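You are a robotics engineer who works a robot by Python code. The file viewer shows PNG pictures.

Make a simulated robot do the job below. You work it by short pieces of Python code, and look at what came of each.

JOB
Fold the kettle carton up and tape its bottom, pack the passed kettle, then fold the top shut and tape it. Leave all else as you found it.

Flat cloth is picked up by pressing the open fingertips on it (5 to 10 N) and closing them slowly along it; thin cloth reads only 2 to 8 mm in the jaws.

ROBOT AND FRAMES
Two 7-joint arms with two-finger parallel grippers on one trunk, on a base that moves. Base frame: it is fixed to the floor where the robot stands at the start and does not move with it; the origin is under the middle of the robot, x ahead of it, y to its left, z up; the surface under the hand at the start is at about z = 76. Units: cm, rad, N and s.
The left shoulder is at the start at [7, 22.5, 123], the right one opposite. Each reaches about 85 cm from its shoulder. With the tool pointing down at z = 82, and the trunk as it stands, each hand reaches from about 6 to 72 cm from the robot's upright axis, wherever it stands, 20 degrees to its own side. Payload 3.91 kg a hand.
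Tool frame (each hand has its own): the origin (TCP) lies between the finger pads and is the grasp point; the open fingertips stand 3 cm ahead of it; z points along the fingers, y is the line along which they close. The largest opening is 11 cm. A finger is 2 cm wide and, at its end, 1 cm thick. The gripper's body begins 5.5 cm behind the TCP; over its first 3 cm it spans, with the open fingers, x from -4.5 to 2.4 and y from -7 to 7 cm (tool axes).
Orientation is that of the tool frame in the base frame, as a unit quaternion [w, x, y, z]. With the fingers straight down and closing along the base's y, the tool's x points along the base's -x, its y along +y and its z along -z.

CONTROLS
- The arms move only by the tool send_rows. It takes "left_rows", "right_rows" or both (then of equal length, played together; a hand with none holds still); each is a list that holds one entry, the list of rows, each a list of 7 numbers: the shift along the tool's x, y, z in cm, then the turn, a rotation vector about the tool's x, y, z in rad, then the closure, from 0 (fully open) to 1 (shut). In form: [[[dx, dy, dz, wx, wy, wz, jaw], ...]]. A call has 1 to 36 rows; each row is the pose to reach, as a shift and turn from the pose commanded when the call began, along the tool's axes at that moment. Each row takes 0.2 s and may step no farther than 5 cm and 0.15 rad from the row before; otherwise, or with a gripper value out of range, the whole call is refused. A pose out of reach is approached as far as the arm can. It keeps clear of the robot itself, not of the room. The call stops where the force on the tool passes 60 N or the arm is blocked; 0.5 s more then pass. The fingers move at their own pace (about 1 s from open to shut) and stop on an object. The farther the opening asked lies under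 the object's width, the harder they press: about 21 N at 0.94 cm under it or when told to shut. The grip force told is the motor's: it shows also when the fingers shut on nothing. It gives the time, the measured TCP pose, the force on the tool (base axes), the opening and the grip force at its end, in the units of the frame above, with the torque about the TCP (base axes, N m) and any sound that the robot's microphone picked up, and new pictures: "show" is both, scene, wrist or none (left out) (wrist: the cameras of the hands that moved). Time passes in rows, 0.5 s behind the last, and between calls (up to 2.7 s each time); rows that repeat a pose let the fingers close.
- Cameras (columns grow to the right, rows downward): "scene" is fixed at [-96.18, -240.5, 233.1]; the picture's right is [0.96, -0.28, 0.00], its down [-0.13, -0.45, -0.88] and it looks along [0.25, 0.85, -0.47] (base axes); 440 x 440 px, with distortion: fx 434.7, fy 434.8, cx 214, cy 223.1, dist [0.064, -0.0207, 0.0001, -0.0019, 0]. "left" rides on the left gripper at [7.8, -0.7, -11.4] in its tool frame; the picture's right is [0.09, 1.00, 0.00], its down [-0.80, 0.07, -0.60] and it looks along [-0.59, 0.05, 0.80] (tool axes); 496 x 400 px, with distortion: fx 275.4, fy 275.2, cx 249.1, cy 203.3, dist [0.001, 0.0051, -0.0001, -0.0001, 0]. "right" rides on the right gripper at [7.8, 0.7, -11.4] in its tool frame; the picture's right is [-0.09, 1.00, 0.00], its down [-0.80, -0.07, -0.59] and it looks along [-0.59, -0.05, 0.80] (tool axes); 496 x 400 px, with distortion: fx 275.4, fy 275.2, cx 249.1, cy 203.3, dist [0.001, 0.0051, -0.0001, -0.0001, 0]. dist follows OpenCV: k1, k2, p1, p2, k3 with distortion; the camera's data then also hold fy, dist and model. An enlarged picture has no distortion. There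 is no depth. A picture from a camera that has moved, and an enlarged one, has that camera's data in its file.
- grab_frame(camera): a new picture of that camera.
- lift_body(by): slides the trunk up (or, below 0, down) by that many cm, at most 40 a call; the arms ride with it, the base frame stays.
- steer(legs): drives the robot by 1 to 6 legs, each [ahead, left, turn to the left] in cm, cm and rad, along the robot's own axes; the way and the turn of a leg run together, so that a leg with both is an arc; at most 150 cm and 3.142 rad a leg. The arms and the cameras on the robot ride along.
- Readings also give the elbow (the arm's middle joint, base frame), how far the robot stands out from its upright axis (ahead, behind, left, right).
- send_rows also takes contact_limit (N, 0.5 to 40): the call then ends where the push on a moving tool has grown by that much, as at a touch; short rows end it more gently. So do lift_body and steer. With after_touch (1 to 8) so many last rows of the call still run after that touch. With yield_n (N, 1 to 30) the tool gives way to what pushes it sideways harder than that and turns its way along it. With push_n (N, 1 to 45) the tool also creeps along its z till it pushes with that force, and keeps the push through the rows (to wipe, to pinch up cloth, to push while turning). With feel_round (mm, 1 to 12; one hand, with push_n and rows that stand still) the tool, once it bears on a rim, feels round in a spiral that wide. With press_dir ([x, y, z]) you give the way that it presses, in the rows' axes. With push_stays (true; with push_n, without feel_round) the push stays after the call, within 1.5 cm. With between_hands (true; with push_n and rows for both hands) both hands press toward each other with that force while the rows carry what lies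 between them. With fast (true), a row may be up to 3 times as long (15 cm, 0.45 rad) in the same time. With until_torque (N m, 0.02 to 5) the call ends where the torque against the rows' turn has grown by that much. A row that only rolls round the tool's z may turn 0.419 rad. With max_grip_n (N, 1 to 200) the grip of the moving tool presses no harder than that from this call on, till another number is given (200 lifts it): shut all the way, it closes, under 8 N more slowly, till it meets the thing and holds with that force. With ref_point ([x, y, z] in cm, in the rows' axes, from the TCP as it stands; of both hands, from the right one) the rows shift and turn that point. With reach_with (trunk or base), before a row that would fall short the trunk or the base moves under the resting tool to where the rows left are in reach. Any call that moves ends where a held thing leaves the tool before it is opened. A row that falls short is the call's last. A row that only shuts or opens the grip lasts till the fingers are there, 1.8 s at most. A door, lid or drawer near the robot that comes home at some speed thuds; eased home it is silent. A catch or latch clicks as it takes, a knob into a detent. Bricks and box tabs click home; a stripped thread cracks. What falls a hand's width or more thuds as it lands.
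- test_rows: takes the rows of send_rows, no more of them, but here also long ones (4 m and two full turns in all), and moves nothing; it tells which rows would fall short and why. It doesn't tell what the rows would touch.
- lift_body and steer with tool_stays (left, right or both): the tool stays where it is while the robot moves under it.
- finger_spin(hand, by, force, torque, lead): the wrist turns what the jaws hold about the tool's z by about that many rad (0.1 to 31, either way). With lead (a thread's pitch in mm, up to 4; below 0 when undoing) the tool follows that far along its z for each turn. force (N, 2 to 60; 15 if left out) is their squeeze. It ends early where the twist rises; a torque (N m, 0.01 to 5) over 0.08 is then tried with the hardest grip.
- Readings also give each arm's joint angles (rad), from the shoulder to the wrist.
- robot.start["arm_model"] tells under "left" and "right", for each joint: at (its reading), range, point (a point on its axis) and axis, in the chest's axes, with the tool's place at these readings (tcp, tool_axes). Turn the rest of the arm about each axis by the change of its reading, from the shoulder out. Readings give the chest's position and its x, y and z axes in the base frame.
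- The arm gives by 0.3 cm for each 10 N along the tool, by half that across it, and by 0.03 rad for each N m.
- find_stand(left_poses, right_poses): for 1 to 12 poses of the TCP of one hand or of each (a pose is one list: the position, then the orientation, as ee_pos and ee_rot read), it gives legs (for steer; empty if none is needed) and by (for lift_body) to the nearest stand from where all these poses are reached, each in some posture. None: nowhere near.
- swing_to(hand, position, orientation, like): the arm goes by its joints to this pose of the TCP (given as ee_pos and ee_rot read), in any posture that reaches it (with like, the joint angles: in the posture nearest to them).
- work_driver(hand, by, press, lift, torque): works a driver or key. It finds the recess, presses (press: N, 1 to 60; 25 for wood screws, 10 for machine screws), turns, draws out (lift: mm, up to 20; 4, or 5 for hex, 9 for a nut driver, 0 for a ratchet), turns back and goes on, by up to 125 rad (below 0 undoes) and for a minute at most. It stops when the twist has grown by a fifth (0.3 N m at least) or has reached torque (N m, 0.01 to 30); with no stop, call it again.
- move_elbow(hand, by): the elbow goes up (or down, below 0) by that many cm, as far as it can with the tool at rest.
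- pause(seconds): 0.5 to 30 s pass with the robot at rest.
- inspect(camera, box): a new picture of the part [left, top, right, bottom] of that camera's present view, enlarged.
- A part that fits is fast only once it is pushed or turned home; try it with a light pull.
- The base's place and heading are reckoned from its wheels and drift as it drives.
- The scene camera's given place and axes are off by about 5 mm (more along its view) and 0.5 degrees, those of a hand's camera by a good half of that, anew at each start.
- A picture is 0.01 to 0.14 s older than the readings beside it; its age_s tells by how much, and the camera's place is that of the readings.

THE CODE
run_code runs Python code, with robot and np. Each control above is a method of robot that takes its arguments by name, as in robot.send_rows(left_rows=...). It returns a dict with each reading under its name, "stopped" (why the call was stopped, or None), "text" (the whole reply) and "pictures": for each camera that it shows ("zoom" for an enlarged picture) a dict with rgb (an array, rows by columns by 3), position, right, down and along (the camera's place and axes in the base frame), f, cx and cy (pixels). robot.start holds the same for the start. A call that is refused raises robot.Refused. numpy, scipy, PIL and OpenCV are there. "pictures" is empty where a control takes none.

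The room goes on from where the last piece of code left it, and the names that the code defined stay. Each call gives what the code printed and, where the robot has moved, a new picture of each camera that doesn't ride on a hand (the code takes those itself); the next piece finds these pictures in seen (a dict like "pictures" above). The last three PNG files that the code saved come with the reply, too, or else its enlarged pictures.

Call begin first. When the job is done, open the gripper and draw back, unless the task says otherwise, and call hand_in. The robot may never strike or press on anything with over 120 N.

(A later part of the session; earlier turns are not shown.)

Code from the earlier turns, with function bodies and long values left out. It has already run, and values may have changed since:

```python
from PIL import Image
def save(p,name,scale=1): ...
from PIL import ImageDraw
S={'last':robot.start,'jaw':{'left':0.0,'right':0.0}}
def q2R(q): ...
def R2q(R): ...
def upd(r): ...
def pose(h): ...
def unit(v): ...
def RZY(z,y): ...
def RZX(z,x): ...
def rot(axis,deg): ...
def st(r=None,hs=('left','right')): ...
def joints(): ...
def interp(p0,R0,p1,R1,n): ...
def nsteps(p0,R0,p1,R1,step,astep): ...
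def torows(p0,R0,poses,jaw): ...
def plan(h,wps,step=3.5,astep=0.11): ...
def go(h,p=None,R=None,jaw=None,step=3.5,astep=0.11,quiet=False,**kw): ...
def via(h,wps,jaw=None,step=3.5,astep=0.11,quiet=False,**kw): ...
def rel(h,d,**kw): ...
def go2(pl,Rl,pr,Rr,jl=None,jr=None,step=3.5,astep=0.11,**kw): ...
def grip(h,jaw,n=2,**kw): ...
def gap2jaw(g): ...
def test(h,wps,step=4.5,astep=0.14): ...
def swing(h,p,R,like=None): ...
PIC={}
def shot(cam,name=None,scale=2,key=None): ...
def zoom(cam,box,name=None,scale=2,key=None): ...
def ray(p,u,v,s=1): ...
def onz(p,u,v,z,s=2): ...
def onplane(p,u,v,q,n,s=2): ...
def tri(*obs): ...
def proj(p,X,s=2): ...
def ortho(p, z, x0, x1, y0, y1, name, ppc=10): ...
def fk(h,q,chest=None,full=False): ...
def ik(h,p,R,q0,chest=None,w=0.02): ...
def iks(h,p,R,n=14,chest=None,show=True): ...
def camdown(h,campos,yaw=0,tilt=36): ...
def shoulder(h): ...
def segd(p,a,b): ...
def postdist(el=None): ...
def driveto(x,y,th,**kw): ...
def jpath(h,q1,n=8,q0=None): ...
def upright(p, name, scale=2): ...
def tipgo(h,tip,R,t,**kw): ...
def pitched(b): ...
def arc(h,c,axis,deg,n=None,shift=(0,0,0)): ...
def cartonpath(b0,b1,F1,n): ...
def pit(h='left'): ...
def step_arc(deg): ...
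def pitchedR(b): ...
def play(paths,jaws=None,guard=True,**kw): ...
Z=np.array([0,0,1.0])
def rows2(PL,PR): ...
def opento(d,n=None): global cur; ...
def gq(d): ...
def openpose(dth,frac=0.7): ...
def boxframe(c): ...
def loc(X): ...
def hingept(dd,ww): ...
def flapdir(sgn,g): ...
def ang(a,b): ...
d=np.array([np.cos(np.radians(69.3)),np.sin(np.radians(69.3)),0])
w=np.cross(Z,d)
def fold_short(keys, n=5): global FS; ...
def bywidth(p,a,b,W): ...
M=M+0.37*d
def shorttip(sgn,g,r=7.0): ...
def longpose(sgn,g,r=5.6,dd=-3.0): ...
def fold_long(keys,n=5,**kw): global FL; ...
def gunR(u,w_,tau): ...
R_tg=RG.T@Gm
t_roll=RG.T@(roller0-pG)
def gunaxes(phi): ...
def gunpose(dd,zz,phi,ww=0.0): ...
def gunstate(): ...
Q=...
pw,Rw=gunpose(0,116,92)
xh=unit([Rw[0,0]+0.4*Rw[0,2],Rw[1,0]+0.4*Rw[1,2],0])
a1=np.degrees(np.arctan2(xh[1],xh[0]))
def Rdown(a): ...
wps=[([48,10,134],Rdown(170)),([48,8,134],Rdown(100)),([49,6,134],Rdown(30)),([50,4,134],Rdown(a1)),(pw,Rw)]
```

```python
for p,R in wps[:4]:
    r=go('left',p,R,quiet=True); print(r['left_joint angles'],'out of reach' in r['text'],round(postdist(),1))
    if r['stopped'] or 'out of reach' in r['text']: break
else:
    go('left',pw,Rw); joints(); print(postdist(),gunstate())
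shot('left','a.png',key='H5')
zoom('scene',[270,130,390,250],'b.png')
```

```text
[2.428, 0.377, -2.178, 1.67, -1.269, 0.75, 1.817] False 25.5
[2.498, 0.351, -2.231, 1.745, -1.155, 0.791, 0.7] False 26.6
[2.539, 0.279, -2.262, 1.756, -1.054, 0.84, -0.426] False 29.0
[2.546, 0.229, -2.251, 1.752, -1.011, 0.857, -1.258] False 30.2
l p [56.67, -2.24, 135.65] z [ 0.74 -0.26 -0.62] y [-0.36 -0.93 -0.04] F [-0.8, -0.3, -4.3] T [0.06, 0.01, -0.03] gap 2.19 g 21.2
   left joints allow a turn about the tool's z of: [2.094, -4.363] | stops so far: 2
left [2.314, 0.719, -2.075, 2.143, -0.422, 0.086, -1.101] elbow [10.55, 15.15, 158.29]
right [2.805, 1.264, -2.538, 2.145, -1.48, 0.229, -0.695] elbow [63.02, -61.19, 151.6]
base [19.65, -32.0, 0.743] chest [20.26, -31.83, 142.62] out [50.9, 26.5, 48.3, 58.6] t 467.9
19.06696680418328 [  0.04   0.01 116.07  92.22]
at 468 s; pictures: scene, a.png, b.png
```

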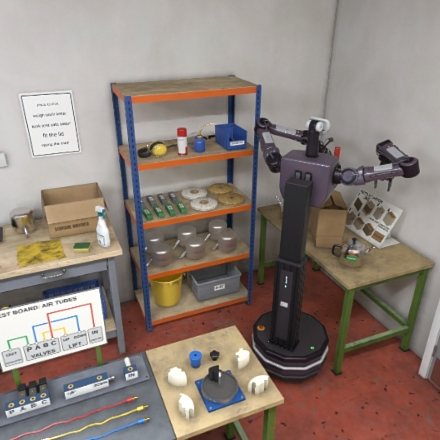

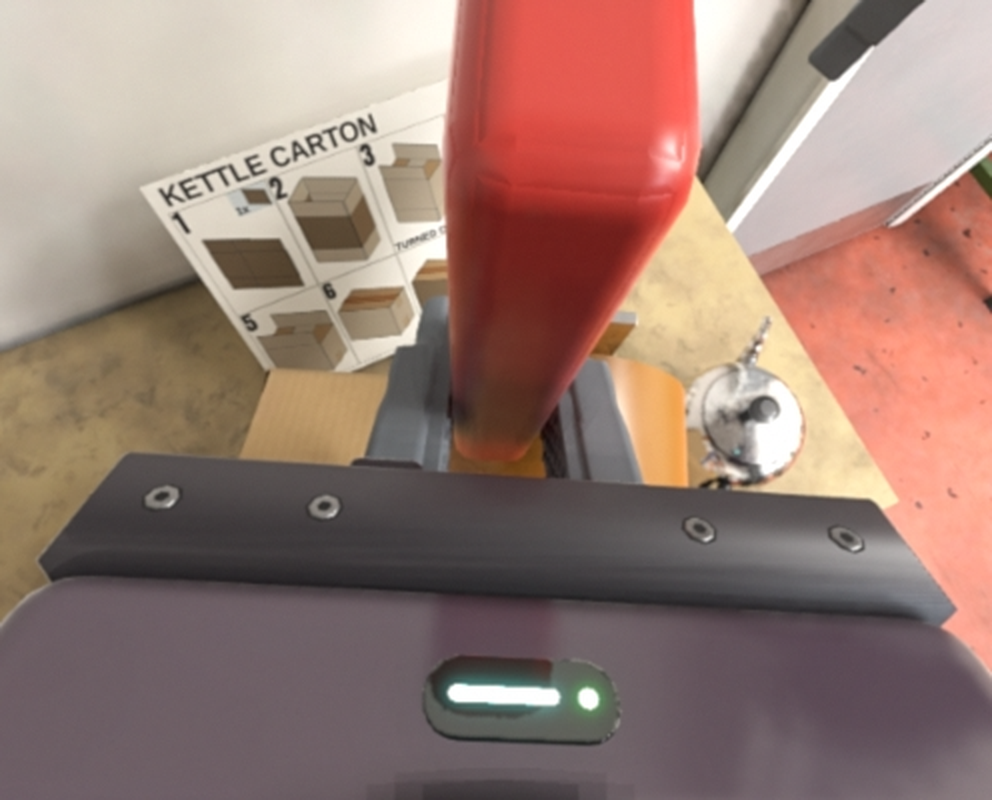

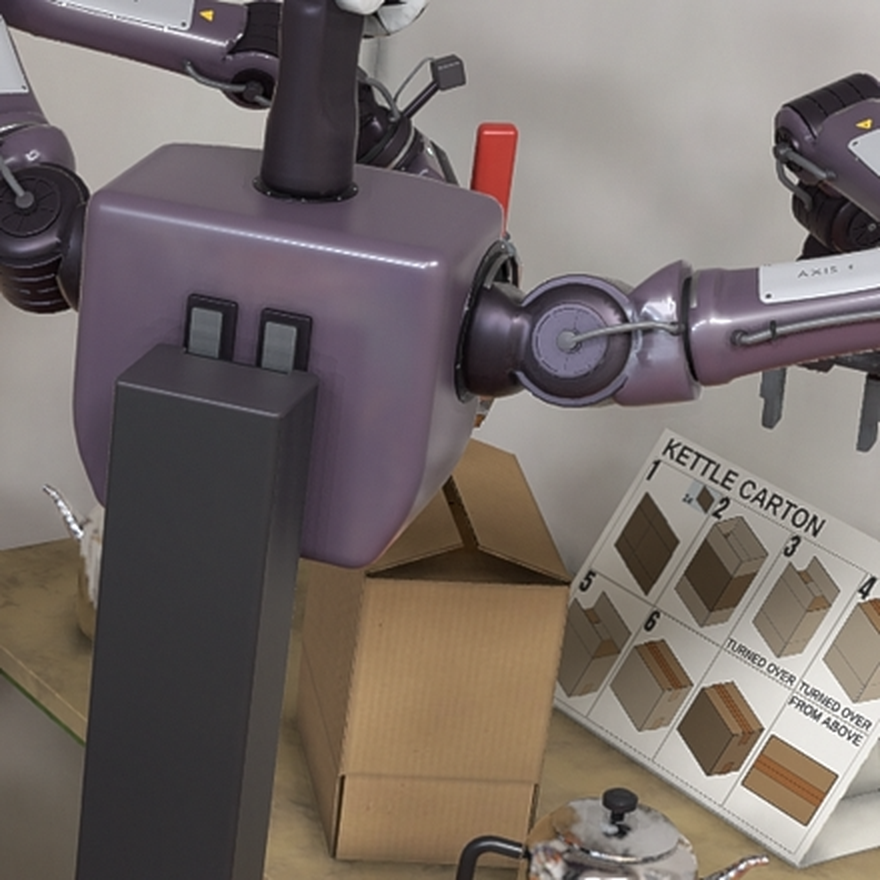

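```python
def lookpose(h,campos,target,xhint,off=12):
    # camera axis passes 'off' degrees below target so that it shows above the gripper body
    a=unit(np.array(target,float)-np.array(campos,float)); x=np.array(xhint,float); x=unit(x-a*(x@a))
    t=np.radians(36-off); z=a*np.cos(t)+x*np.sin(t); R=RZX(z,x)
    return np.array(campos,float)-R@np.array([7.8,-0.7 if h=='left' else 0.7,-11.4]),R
p,R=lookpose('right',[72,-34,136],[58,0,110],[0.4,-1,-0.5],off=10); print(p,R[:,2],R[:,0])
test('right',[(p,R)]); iks('right',p,R,n=6)
```

```text
[ 67.98 -22.34 129.75] [-0.19  0.44 -0.88] [ 0.33 -0.81 -0.48]
every row is in reach
right [-0.09  2.01  0.22  2.15 -0.88  0.63  1.32] margin 0.36 elbow [ 60.84 -61.53 155.47]
at 468 s; pictures: scene
```

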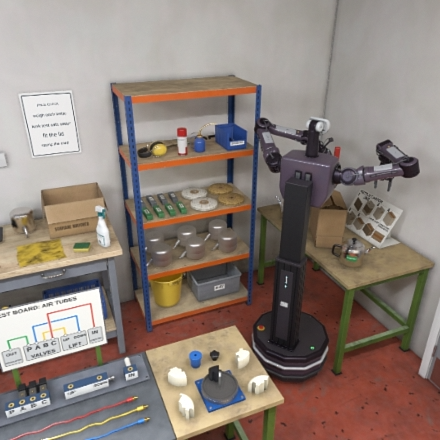

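```python
go('right',p,R,jaw=0.0); joints()
W1=shot('right','a.png',key='W1')
uv=proj(W1,[58.8,1.6,116],1)[0]; print(uv)
zoom('right',[uv[0]-60,uv[1]-48,uv[0]+60,uv[1]+48],'b.png',key='W1z')
```

```text
r p [68.05, -22.08, 129.89] z [-0.19  0.44 -0.88] y [-0.93 -0.38  0.01] F [-0.3, -0.7, -0.5] T [-0.01, 0.02, -0.02] gap 10.99 g 0.1
   right joints allow a turn about the tool's z of: [1.745, -4.189] | stops so far: 2
left [2.313, 0.719, -2.075, 2.143, -0.422, 0.084, -1.101] elbow [10.67, 14.84, 157.97]
right [2.508, 1.375, -2.21, 2.128, -1.246, 0.511, 1.225] elbow [63.78, -61.76, 148.08]
base [19.65, -32.0, 0.743] chest [20.39, -31.84, 142.79] out [50.9, 26.5, 48.3, 59.0] t 472.4
[254.52 188.53]
at 472 s; pictures: scene, a.png, b.png
```

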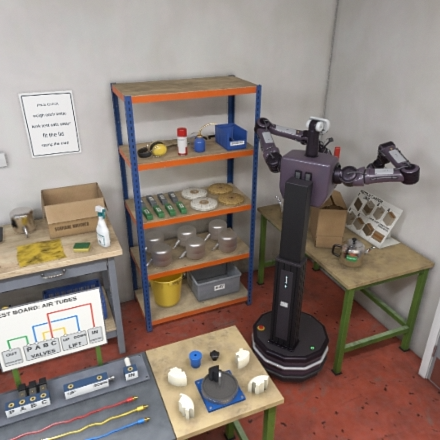

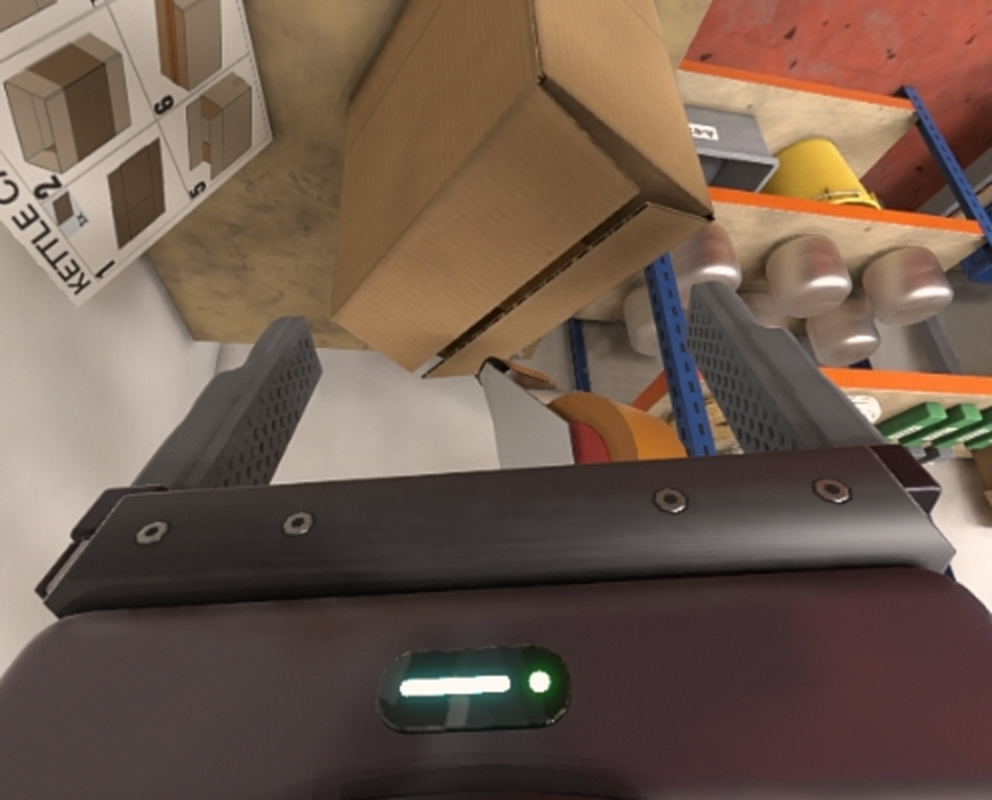

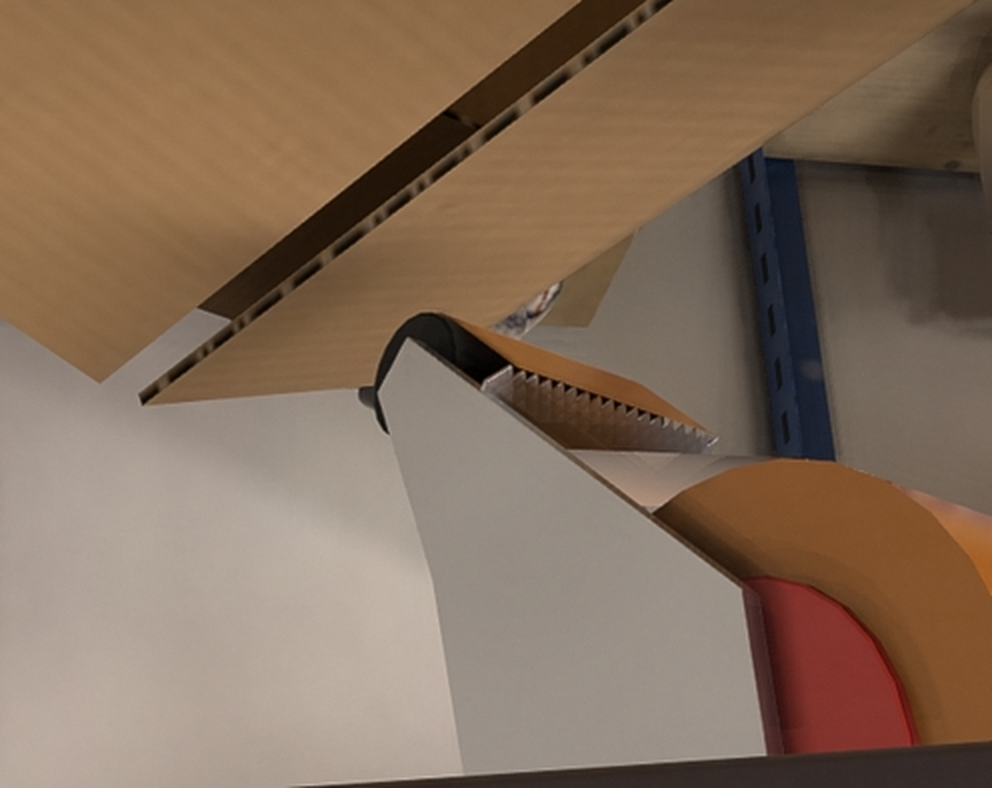

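```python
W1,W1z=PIC['W1'],PIC['W1z']
def gunpt(u,v,ww):
    p,R=pose('left'); return p+R@(t_roll+R_tg@np.array([u,v,ww]))
def overlay(pic,pts,name,s=2):
    im=Image.fromarray(pic['rgb']); im=im.resize((im.width*s,im.height*s),Image.LANCZOS); dr=ImageDraw.Draw(im)
    for X in pts:
        u,v=proj(pic,X,s)[0]; dr.ellipse([u-2.5,v-2.5,u+2.5,v+2.5],fill=(0,255,0))
    im.save(name)
def gunpts(): return [gunpt(-1.14,2.66,s*2.4) for s in(-1,1)]+[gunpt(1.2*np.cos(a),1.2*np.sin(a),s*2.45) for s in(-1,1) for a in np.linspace(0,6.28,12)]
overlay(W1z,gunpts(),'b.png')
for n,uv in dict(C=(543,78),B=(711,217),D=(332,316)).items(): X=onz(W1,*uv,106.45); print(n,X,loc(X))
for uv in[(640,191),(647,203),(413,372),(423,377)]: print(loc(onz(W1,*uv,109.6)))
```

```text
C [ 62.13 -15.83 106.45] [-15.12  -9.32 106.45]
B [ 45.77  -9.16 106.45] [-14.66   8.34 106.45]
D [ 72.35  10.52 106.45] [ 13.14  -9.56 106.45]
[-14.74  -1.02 109.6 ]
[-14.36   0.17 109.6 ]
[ 13.36  -0.89 109.6 ]
[ 13.71   0.48 109.6 ]
at 472 s; pictures: b.png
```

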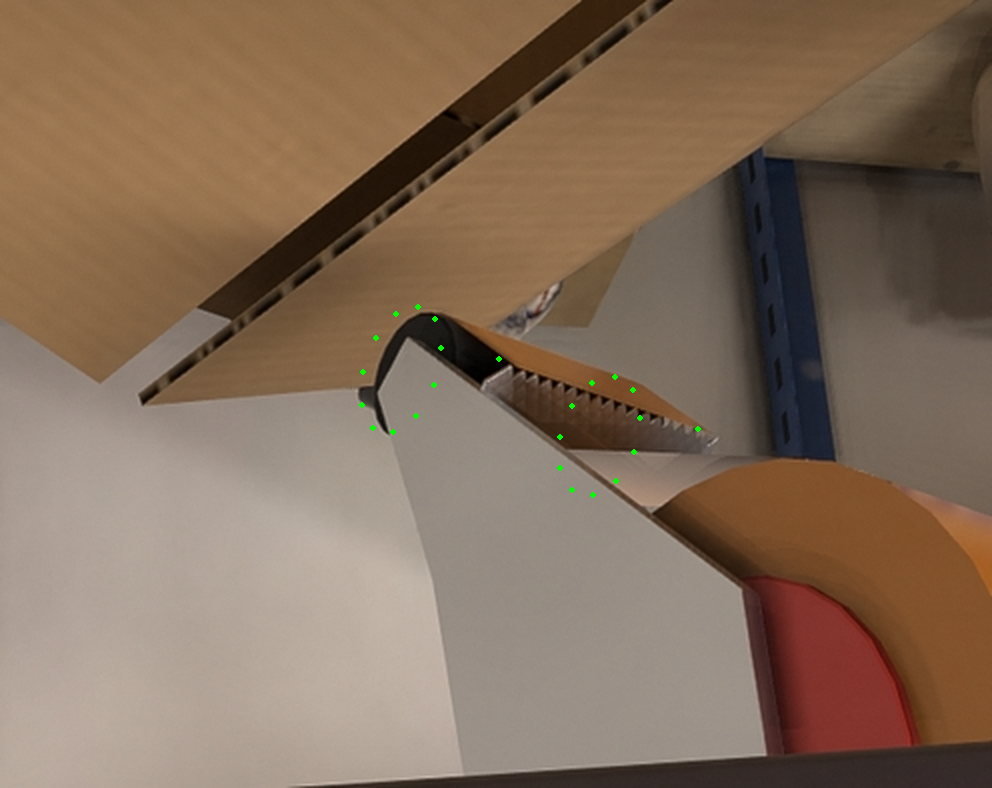

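```python
M=M-0.55*d-0.33*w; d=np.array([np.cos(np.radians(69.6)),np.sin(np.radians(69.6)),0]); w=np.cross(Z,d)
WW=-0.25; ZS=106.55
def holdpose(dd,ww,zz,ydir,tiltdir,tilt):
    t=np.radians(tilt); td=unit(tiltdir); zt=-Z*np.cos(t)-td*np.sin(t); R=RZX(zt,td)
    tip=np.array([M[0],M[1],0])+d*dd+w*ww+Z*(zz+np.sin(t))
    return tip-3*zt,R
tdA=-(4.6*d+4*w)
hp,hR=holdpose(9.8,0,ZS,None,tdA,25); print(hp,hR[:,1],hp-19*hR[:,2])
via('left',[gunpose(-18.8,114,95,WW),gunpose(-18.8,101.6,96,WW)],step=2.5); joints(); print(gunstate(),postdist())
test('right',[(hp+9*Z,hR),(hp,hR)])
W2=shot('right','a.png',key='W2')
zoom('scene',[305,185,355,235],'b.png')
```

```text
[ 62.73   8.98 109.69] [-0.94 -0.35  0.  ] [ 65.56   1.47 126.91]
l p [50.25, -21.92, 121.05] z [ 0.76 -0.22 -0.61] y [-0.35 -0.93 -0.1 ] F [0.0, 0.1, -4.0] T [0.06, -0.01, 0.0] gap 2.19 g 21.0
   left joints allow a turn about the tool's z of: [1.396, -4.014] | stops so far: 2
left [1.578, 0.272, -1.761, 2.368, -0.794, -0.873, -0.976] elbow [27.32, 13.77, 142.98]
right [2.503, 1.375, -2.213, 2.131, -1.239, 0.504, 1.227] elbow [63.94, -61.7, 148.27]
base [19.65, -32.0, 0.743] chest [20.26, -31.77, 143.01] out [49.1, 26.5, 35.7, 59.1] t 477.7
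[-18.89  -0.52 101.78  95.74] 24.29866868781086
every row is in reach
at 478 s; pictures: scene, a.png, b.png
```

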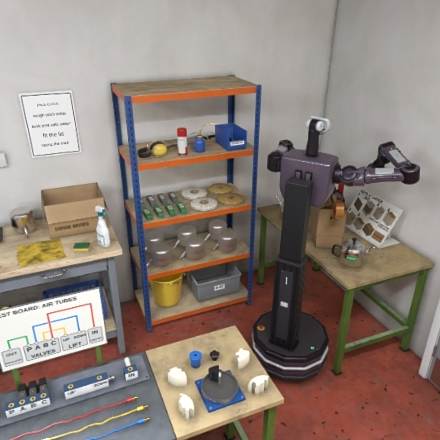

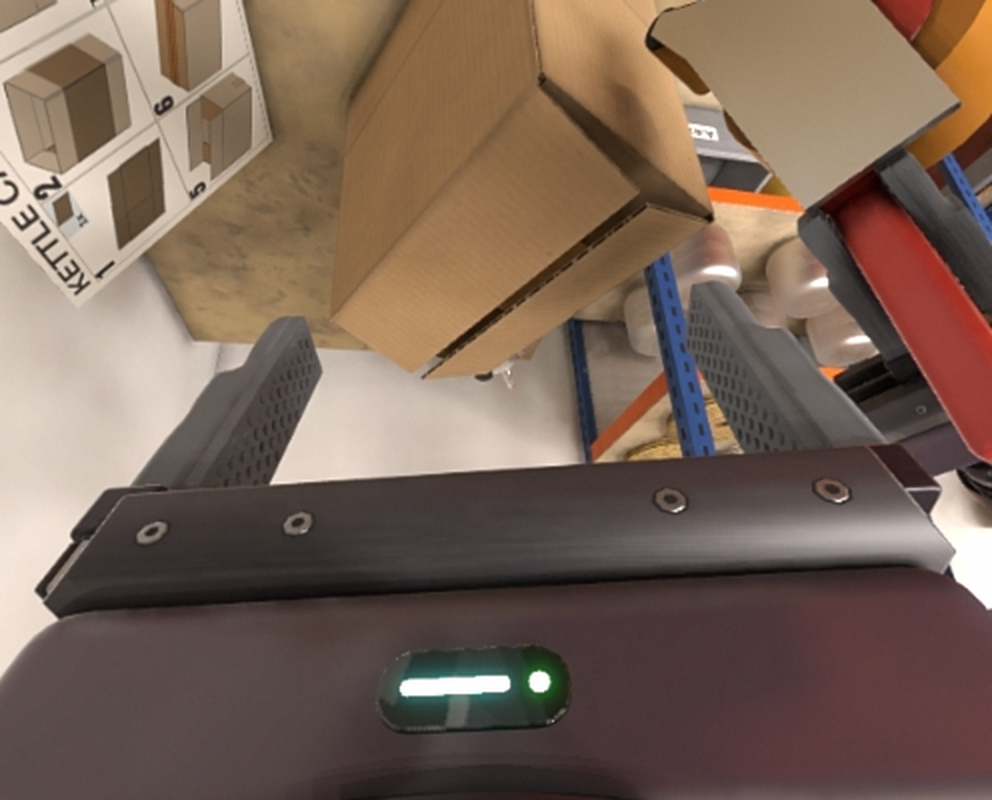

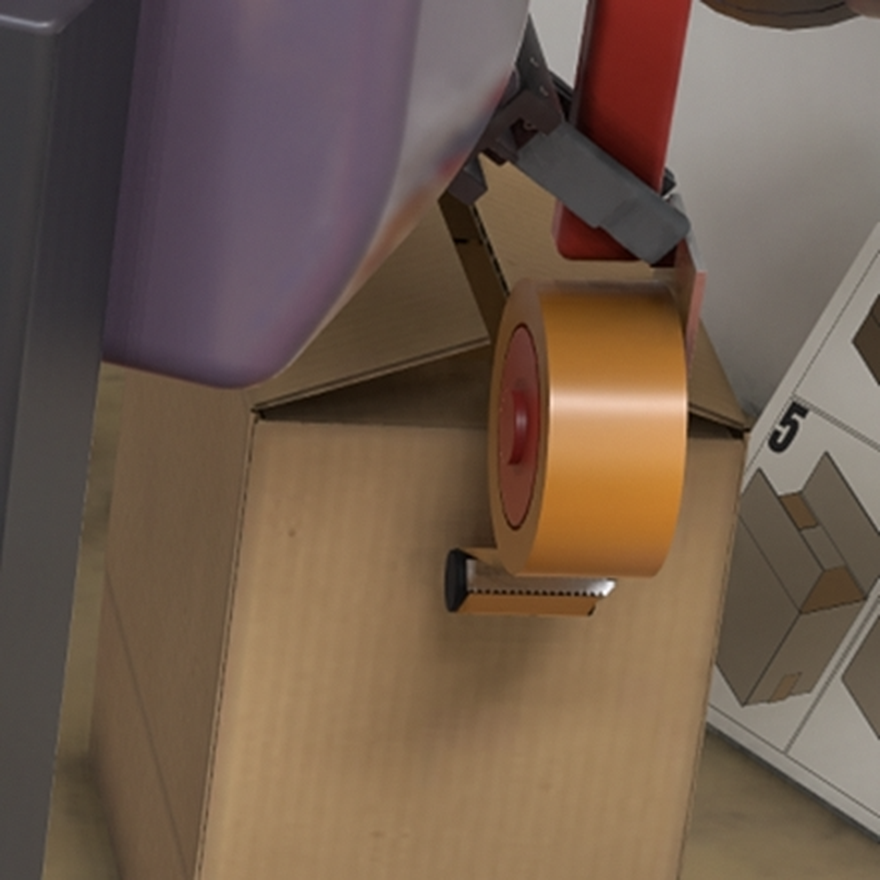

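```python
def fdw(h,r=None):
    r=r or S['last']; f=np.array(r[h+'_ft_force']); return np.array([f@d,f@w,f[2]])
via('right',[([69,-8,124],hR),(hp+7*Z,hR)],jaw=gap2jaw(5.1)); joints()
go('right',hp+0.8*Z,hR,step=0.6); print(fdw('right'))
go('right',hp+0.2*Z,hR,step=0.3,quiet=True)
r=upd(robot.pause(seconds=1)); print(fdw('right'),pose('right')[0]-hp)
shot('right','a.png',key='W3')
zoom('scene',[305,185,355,235],'b.png')
```

```text
r p [62.76, 9.21, 116.6] z [-0.15  0.4  -0.9 ] y [-0.94 -0.35  0.  ] F [-0.1, -0.1, 0.1] T [0.04, -0.01, 0.01] gap 5.15 g 0.1
   right joints allow a turn about the tool's z of: [1.745, -4.887] | stops so far: 2
left [1.581, 0.264, -1.747, 2.372, -0.822, -0.871, -0.949] elbow [27.49, 13.56, 142.51]
right [1.817, 0.302, -2.032, 1.381, -0.77, 0.316, 1.607] elbow [66.12, -30.16, 149.0]
base [19.65, -32.0, 0.743] chest [20.34, -31.59, 142.7] out [64.6, 26.5, 35.7, 37.6] t 481.0
r p [62.8, 8.81, 110.83] z [-0.15  0.4  -0.91] y [-0.94 -0.35 -0.  ] F [0.1, 1.0, 3.1] T [0.0, 0.0, -0.03] gap 5.1 g 0.1
   right joints allow a turn about the tool's z of: [2.094, -4.887] | stops so far: 2
[0.97 0.25 3.1 ]
[-1.55 -0.15  5.5 ] [ 0.05 -0.03  0.13]
at 486 s; pictures: scene, a.png, b.png
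```

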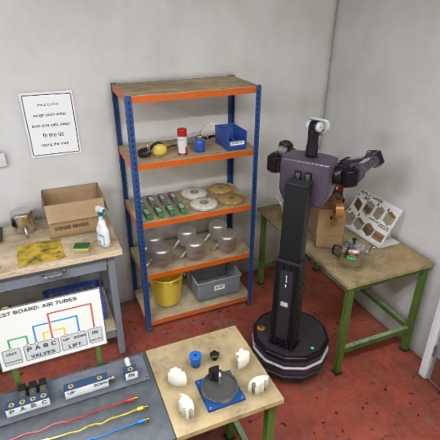

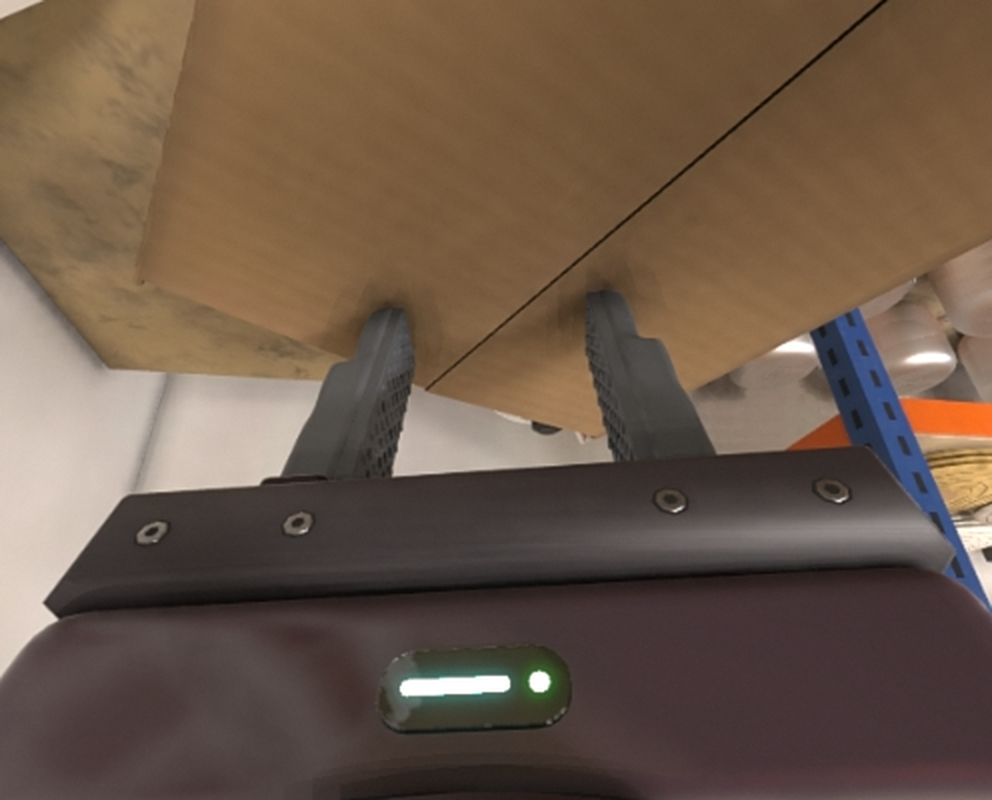

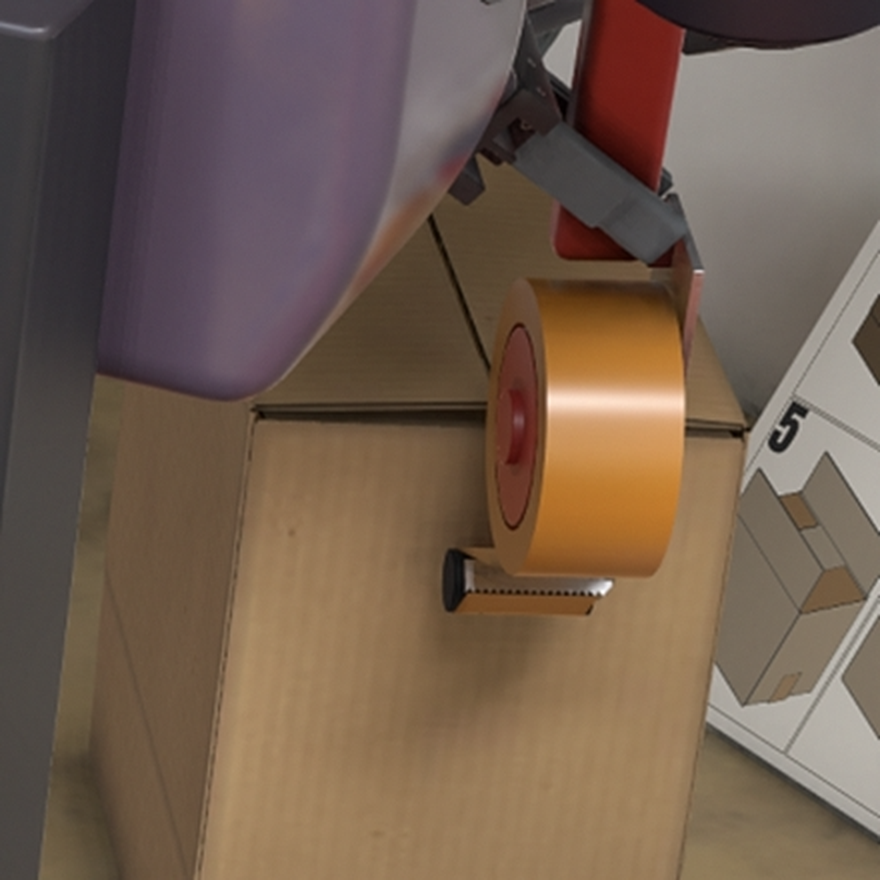

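```python
def nudge(h,dv,n=2,still=3,**kw):
    p,R=pose(h); rows=[[float(x) for x in R.T@np.array(dv,float)*i/n]+[0,0,0,S['jaw'][h]] for i in range(1,n+1)]
    return upd(robot.send_rows(**{h+'_rows':[rows+[rows[-1]]*still]},**kw))
for k in range(4):
    nudge('right',[0,0,-0.2]); print(fdw('right'),pose('right')[0]-hp)
    if fdw('right')[2]>13: break
zoom('scene',[305,185,355,235],'b.png')
```

```text
[-2.66 -0.03  6.  ] [0.11 0.07 0.08]
[-0.76  0.04  7.4 ] [-0.02 -0.03 -0.12]
[-1.84 -0.79  7.9 ] [-0.02 -0.03 -0.16]
[-2.58 -0.53 12.2 ] [-0.02 -0.04 -0.17]
at 490 s; pictures: scene, b.png
```

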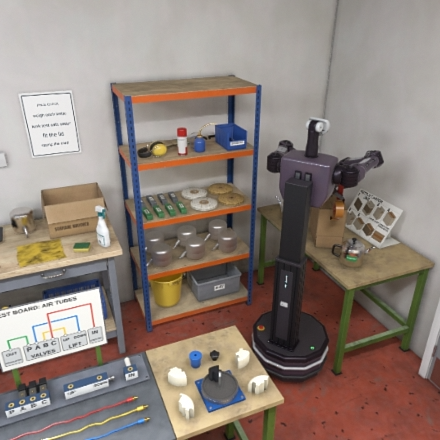

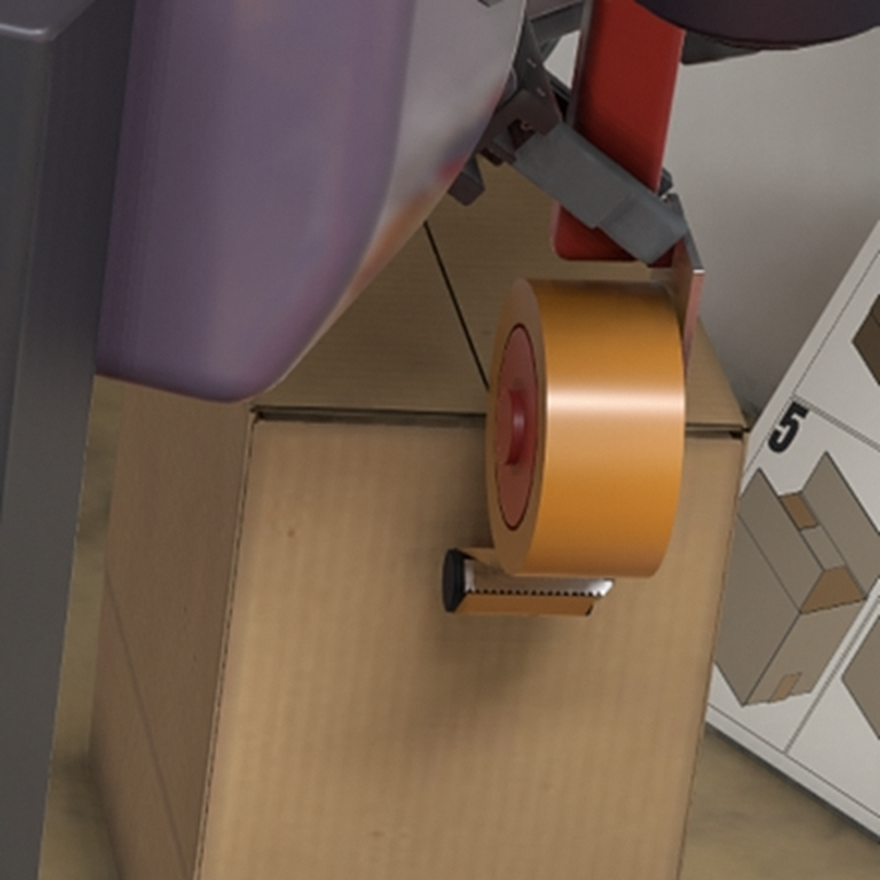

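```python
nudge('right',[0,0,-0.1]); print(fdw('right'))
COMg=np.array([8.66,1.57,-0.6]); WG=3.75
def gunforce(r=None):
    r=r or S['last']; p,R=pose('left'); F=np.array(r['left_ft_force'])+[0,0,WG]
    T=np.array(r['left_torque'])-np.cross(R@R_tg@COMg/100,[0,0,-WG])
    return np.array([F@d,F@w,F[2]]),np.array([T@d,T@w,T[2]])
GC=None
def gunsync(g):
    global GC
    go('left',*gunpose(*g),quiet=True); go('left',*gunpose(*g),quiet=True); GC=np.array(g,float)
def gunmove(keys,step=0.5,astep=2.5,still=3,quiet=False,**kw):
    global GC
    G=[]; c=GC.copy()
    for k in keys:
        k=np.array(list(k)+[c[3]]*(4-len(k)),float)
        n=max(1,int(np.ceil(np.linalg.norm((k-c)[[0,1,3]])/step-1e-6)),int(np.ceil(abs(k[2]-c[2])/astep-1e-6)))
        G+=[c+(k-c)*i/n for i in range(1,n+1)]; c=k
    G+=[G[-1]]*still
    while G:
        ch,G=G[:36],G[36:]; p0,R0=gunpose(*GC)
        r=upd(robot.send_rows(left_rows=[torows(p0,R0,[gunpose(*g) for g in ch],S['jaw']['left'])],**kw))
        if r['stopped'] or 'out of reach' in r['text']:
            print('!!',r['stopped'],[l for l in r['text'].split('\n') if 'reach' in l]); s=gunstate(); GC=np.array([s[0],s[2],s[3],s[1]]); break
        GC=ch[-1]
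    F,T=gunforce(); s=gunstate()
    if not quiet: print('cmd',GC,'| meas d %.2f z %.2f phi %.1f w %.2f'%(s[0],s[2],s[3],s[1]),'| F',F,'T',T,'gap',r['left_finger_gap'],'| R',fdw('right'),'post %.0f'%postdist())
    return F,T
gunsync((-18.0,101.4,96,WW)); print(gunstate(),gunforce())
gunmove([(-16.4,101.4,96)])
for k in range(10):
    F,T=gunmove([(GC[0]+0.25,101.4,96)])
    if T[1]>0.7: break
zoom('scene',[305,185,355,235],'b.png')
```

```text
[-3.53  0.61 14.5 ]
[-17.66  -0.3  101.23  96.38] (array([ 0.85, -0.  ,  0.05]), array([-0.  , -0.03,  0.01]))
cmd [-16.4  101.4   96.    -0.25] | meas d -15.98 z 101.28 phi 96.4 w -0.47 | F [-0.01 -0.54 -0.35] T [-0.01 -0.02  0.  ] gap 2.19 | R [-3.46  0.42 13.8 ] post 22
cmd [-16.15 101.4   96.    -0.25] | meas d -15.82 z 101.33 phi 96.4 w -0.46 | F [-0.44  0.05 -0.25] T [ 0.01 -0.02  0.01] gap 2.19 | R [-1.25 -0.36 14.4 ] post 21
cmd [-15.9  101.4   96.    -0.25] | meas d -15.59 z 101.20 phi 96.4 w -0.45 | F [-0.02 -0.22 -0.45] T [ 0.03 -0.02  0.04] gap 2.19 | R [-3.56  0.38 14.3 ] post 21
cmd [-15.65 101.4   96.    -0.25] | meas d -15.58 z 101.23 phi 95.8 w -0.56 | F [-2.31 -0.11 -0.85] T [-0.    0.2  -0.01] gap 2.19 | R [-2.73 -0.69 13.3 ] post 21
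cmd [-15.4  101.4   96.    -0.25] | meas d -15.53 z 101.27 phi 95.5 w -0.31 | F [-2.27 -0.2   0.25] T [-0.04  0.45 -0.06] gap 2.19 | R [-0.84 -0.31 13.  ] post 21
cmd [-15.15 101.4   96.    -0.25] | meas d -15.33 z 101.24 phi 95.1 w -0.51 | F [-2.74  0.48  0.65] T [ 0.08  0.6  -0.04] gap 2.19 | R [-0.9  -0.44 13.3 ] post 21
cmd [-14.9  101.4   96.    -0.25] | meas d -15.28 z 101.27 phi 94.9 w -0.44 | F [-5.55 -0.57 -0.25] T [-0.04  0.8  -0.12] gap 2.23 | R [ 0.47 -0.68 13.1 ] post 20
at 501 s; pictures: scene, b.png
```

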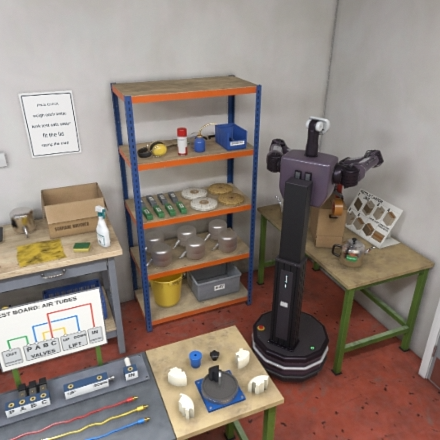

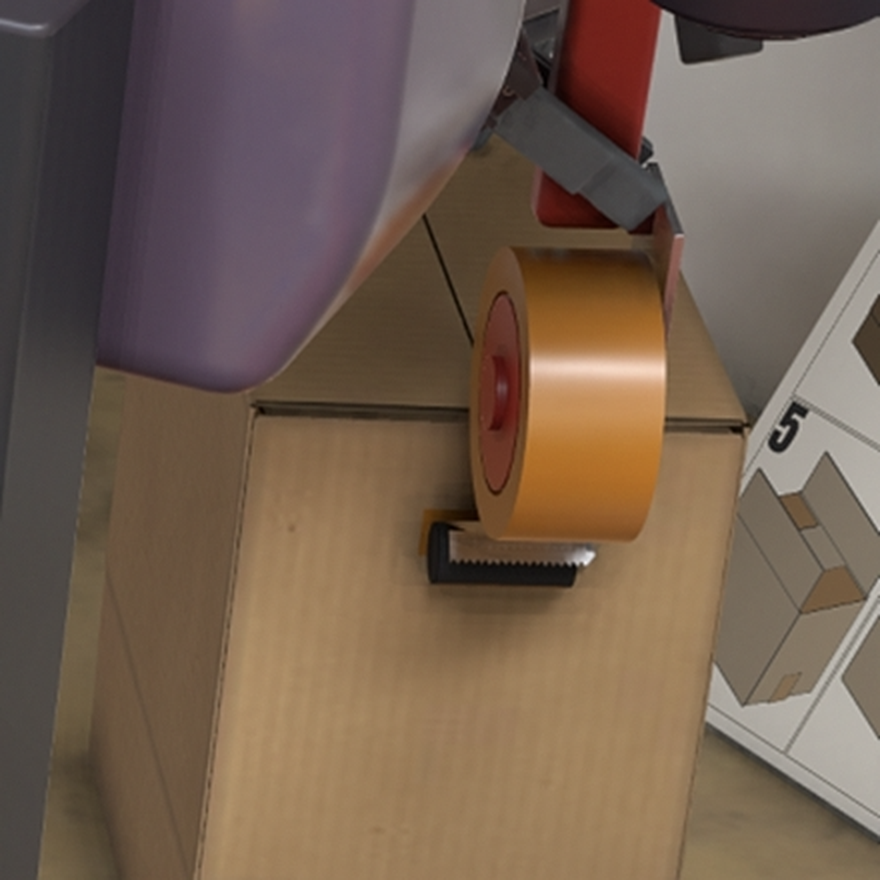

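```python
gunmove([(-15.2,101.4,96)])
gunmove([(-15.2,102.4,96)],step=0.25)
gunmove([(-15.2,103.6,96)],step=0.3)
zoom('scene',[305,185,355,235],'b.png')
```

```text
cmd [-15.2  101.4   96.    -0.25] | meas d -15.31 z 101.22 phi 95.3 w -0.50 | F [-3.11 -0.52 -0.45] T [-0.    0.53 -0.08] gap 2.23 | R [-0.93 -1.52 12.6 ] post 20
cmd [-15.2  102.4   96.    -0.25] | meas d -15.24 z 102.18 phi 95.3 w -0.38 | F [-3.47 -0.44 -0.35] T [ 0.03  0.55 -0.03] gap 2.23 | R [-0.15 -0.16 13.6 ] post 21
cmd [-15.2  103.6   96.    -0.25] | meas d -15.32 z 103.51 phi 95.3 w -0.39 | F [-3.57 -0.15 -0.85] T [0.08 0.57 0.  ] gap 2.23 | R [-0.86 -0.85 14.1 ] post 21
at 505 s; pictures: scene, b.png
```

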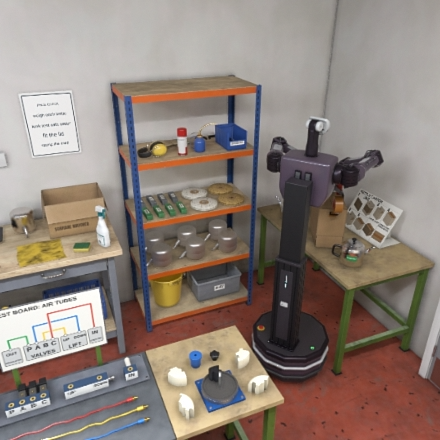

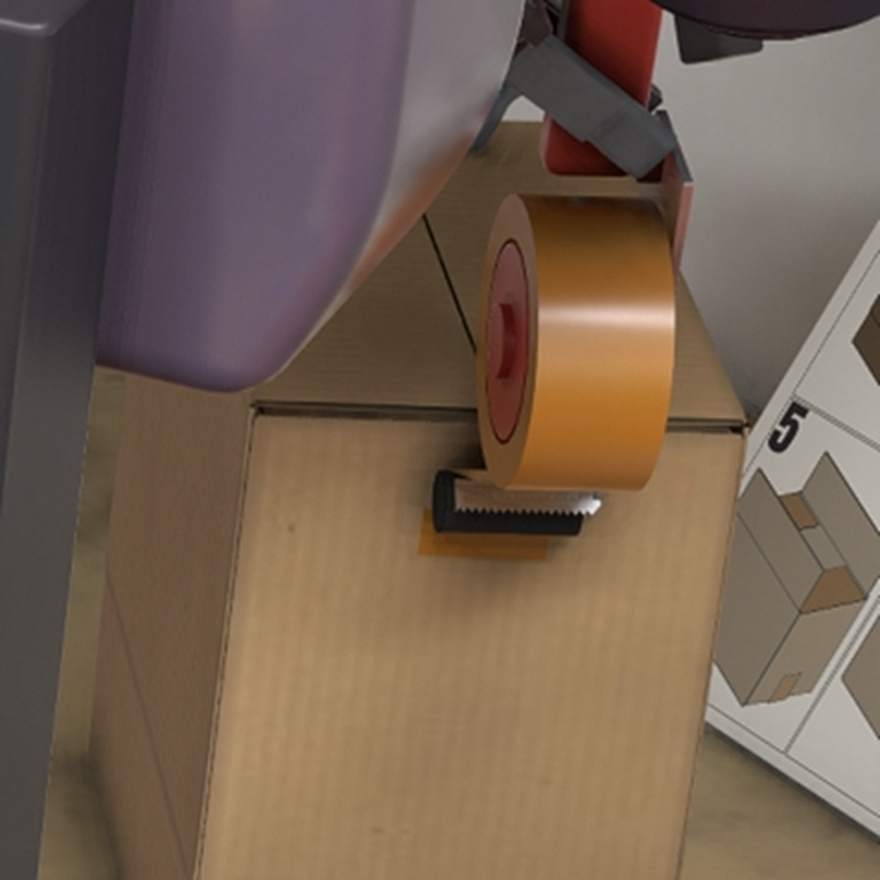

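```python
gunmove([(-15.25,105.9,96)],step=0.35)
gunmove([(-15.15,106.6,96),(-14.85,107.1,96)],step=0.25)
gunmove([(-14.4,107.5,96),(-13.9,107.62,96)],step=0.25)
gunmove([(-12.8,107.62,96)],step=0.3)
zoom('scene',[305,185,355,235],'b.png')
```

```text
cmd [-15.25 105.9   96.    -0.25] | meas d -15.18 z 105.67 phi 95.6 w -0.53 | F [-3.32  0.04  0.15] T [ 0.    0.51 -0.01] gap 2.23 | R [-1.11 -0.73 13.7 ] post 21
cmd [-14.85 107.1   96.    -0.25] | meas d -14.52 z 106.97 phi 96.1 w -0.48 | F [-0.73 -0.06 -0.35] T [-0.02  0.12 -0.03] gap 2.2 | R [-3.68 -0.73 13.8 ] post 21
cmd [-13.9  107.62  96.    -0.25] | meas d -13.56 z 107.62 phi 96.4 w -0.41 | F [-0.81 -0.41 -0.65] T [-0.04 -0.02 -0.01] gap 2.2 | R [-3.11  0.34 14.6 ] post 20
cmd [-12.8  107.62  96.    -0.25] | meas d -12.56 z 107.44 phi 96.4 w -0.44 | F [ 0.56  0.21 -1.75] T [ 0.02  0.01 -0.03] gap 2.2 | R [-3.55 -0.79 14.3 ] post 20
at 512 s; pictures: scene, b.png
```

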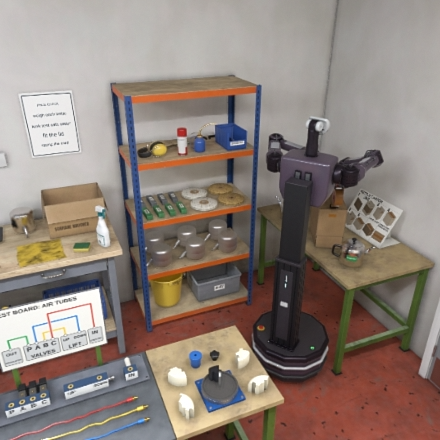

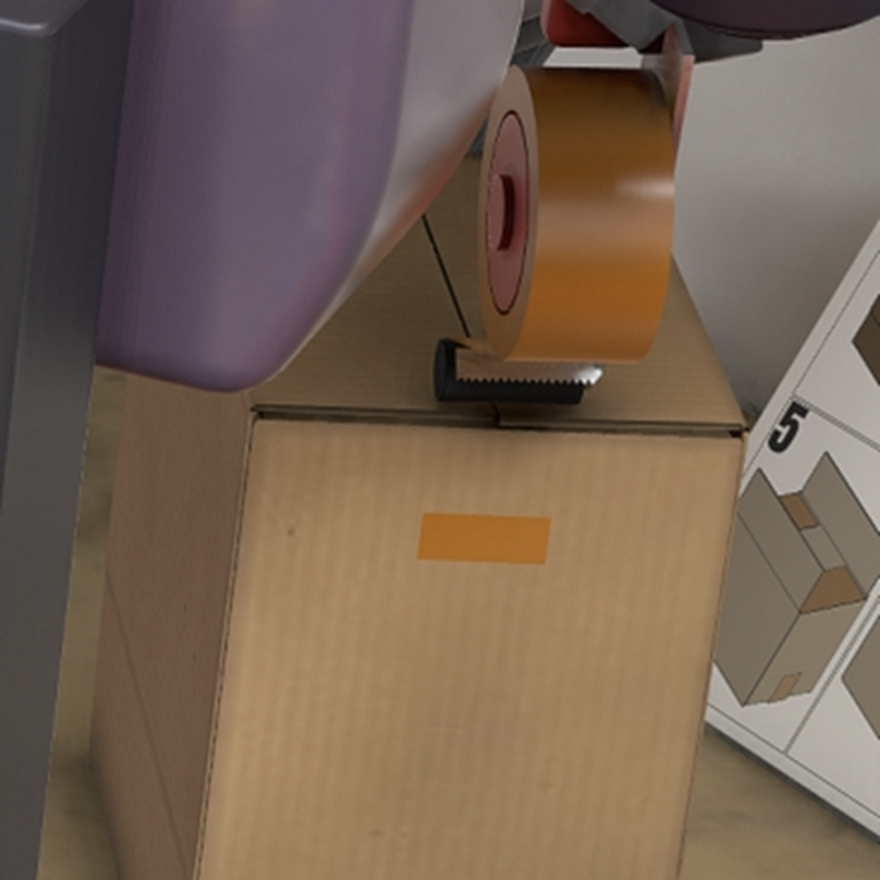

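```python
zoom('scene',[324,200,344,220],'a.png')
print(S['last']['text'])
r=upd(robot.pause(seconds=2)); print(r['text'][-300:]); print(gunforce())
zoom('scene',[324,200,344,220],'b.png')
```

```text
t: 511.9
left_ee_pos: [52.32, -16.18, 126.64]
left_ee_rot: [0.027, 0.879, -0.183, 0.44]
left_ft_force: [0.0, 0.6, -5.5]
left_mean force: [-0.18, 0.02, -4.04]
left_torque: [0.03, 0.04, -0.03]
left_finger_gap: 2.2
left_gripper_force: 20.8
left_joint angles: [1.719, 0.48, -1.635, 2.374, -0.833, -0.585, -1.005]
left_elbow: [21.87, 16.32, 146.52]
right_ee_pos: [62.73, 9.0, 109.43]
right_ee_rot: [-0.124, 0.802, -0.556, -0.177]
right_ft_force: [-0.5, -3.6, 14.3]
right_mean force: [-0.69, -3.02, 13.91]
right_torque: [0.0, 0.0, 0.03]
right_finger_gap: 5.15
right_gripper_force: 0.0
right_joint angles: [1.686, 0.253, -2.105, 1.293, -0.66, 0.265, 1.566]
right_elbow: [65.75, -28.32, 145.22]
left joints allow a turn about the tool's z of: [2.443, -4.189]
trunk travel left (down, up): [-92.2, 1.8]
robot x, y, heading: [19.65, -32.0, 0.743]
stands out: [64.5, 26.5, 40.8, 36.4]
chest position: [20.09, -31.87, 142.97]
chest axes: [[0.7355, 0.6776, -0.0025], [-0.6776, 0.7355, 0.0005], [0.0021, 0.0013, 1.0]]
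stops so far: 2
_elbow: [65.75, -28.32, 145.22]
trunk travel left (down, up): [-92.2, 1.8]
robot x, y, heading: [19.65, -32.0, 0.743]
stands out: [64.5, 26.5, 40.8, 36.4]
chest position: [20.09, -31.87, 142.97]
chest axes: [[0.7355, 0.6776, -0.0025], [-0.6776, 0.7355, 0.0005], [0.0021, 0.0013, 1.0]]
stops so far: 2
(array([ 0.95,  0.03, -0.65]), array([ 0.  , -0.01,  0.04]))
at 514 s; pictures: scene, a.png, b.png
```

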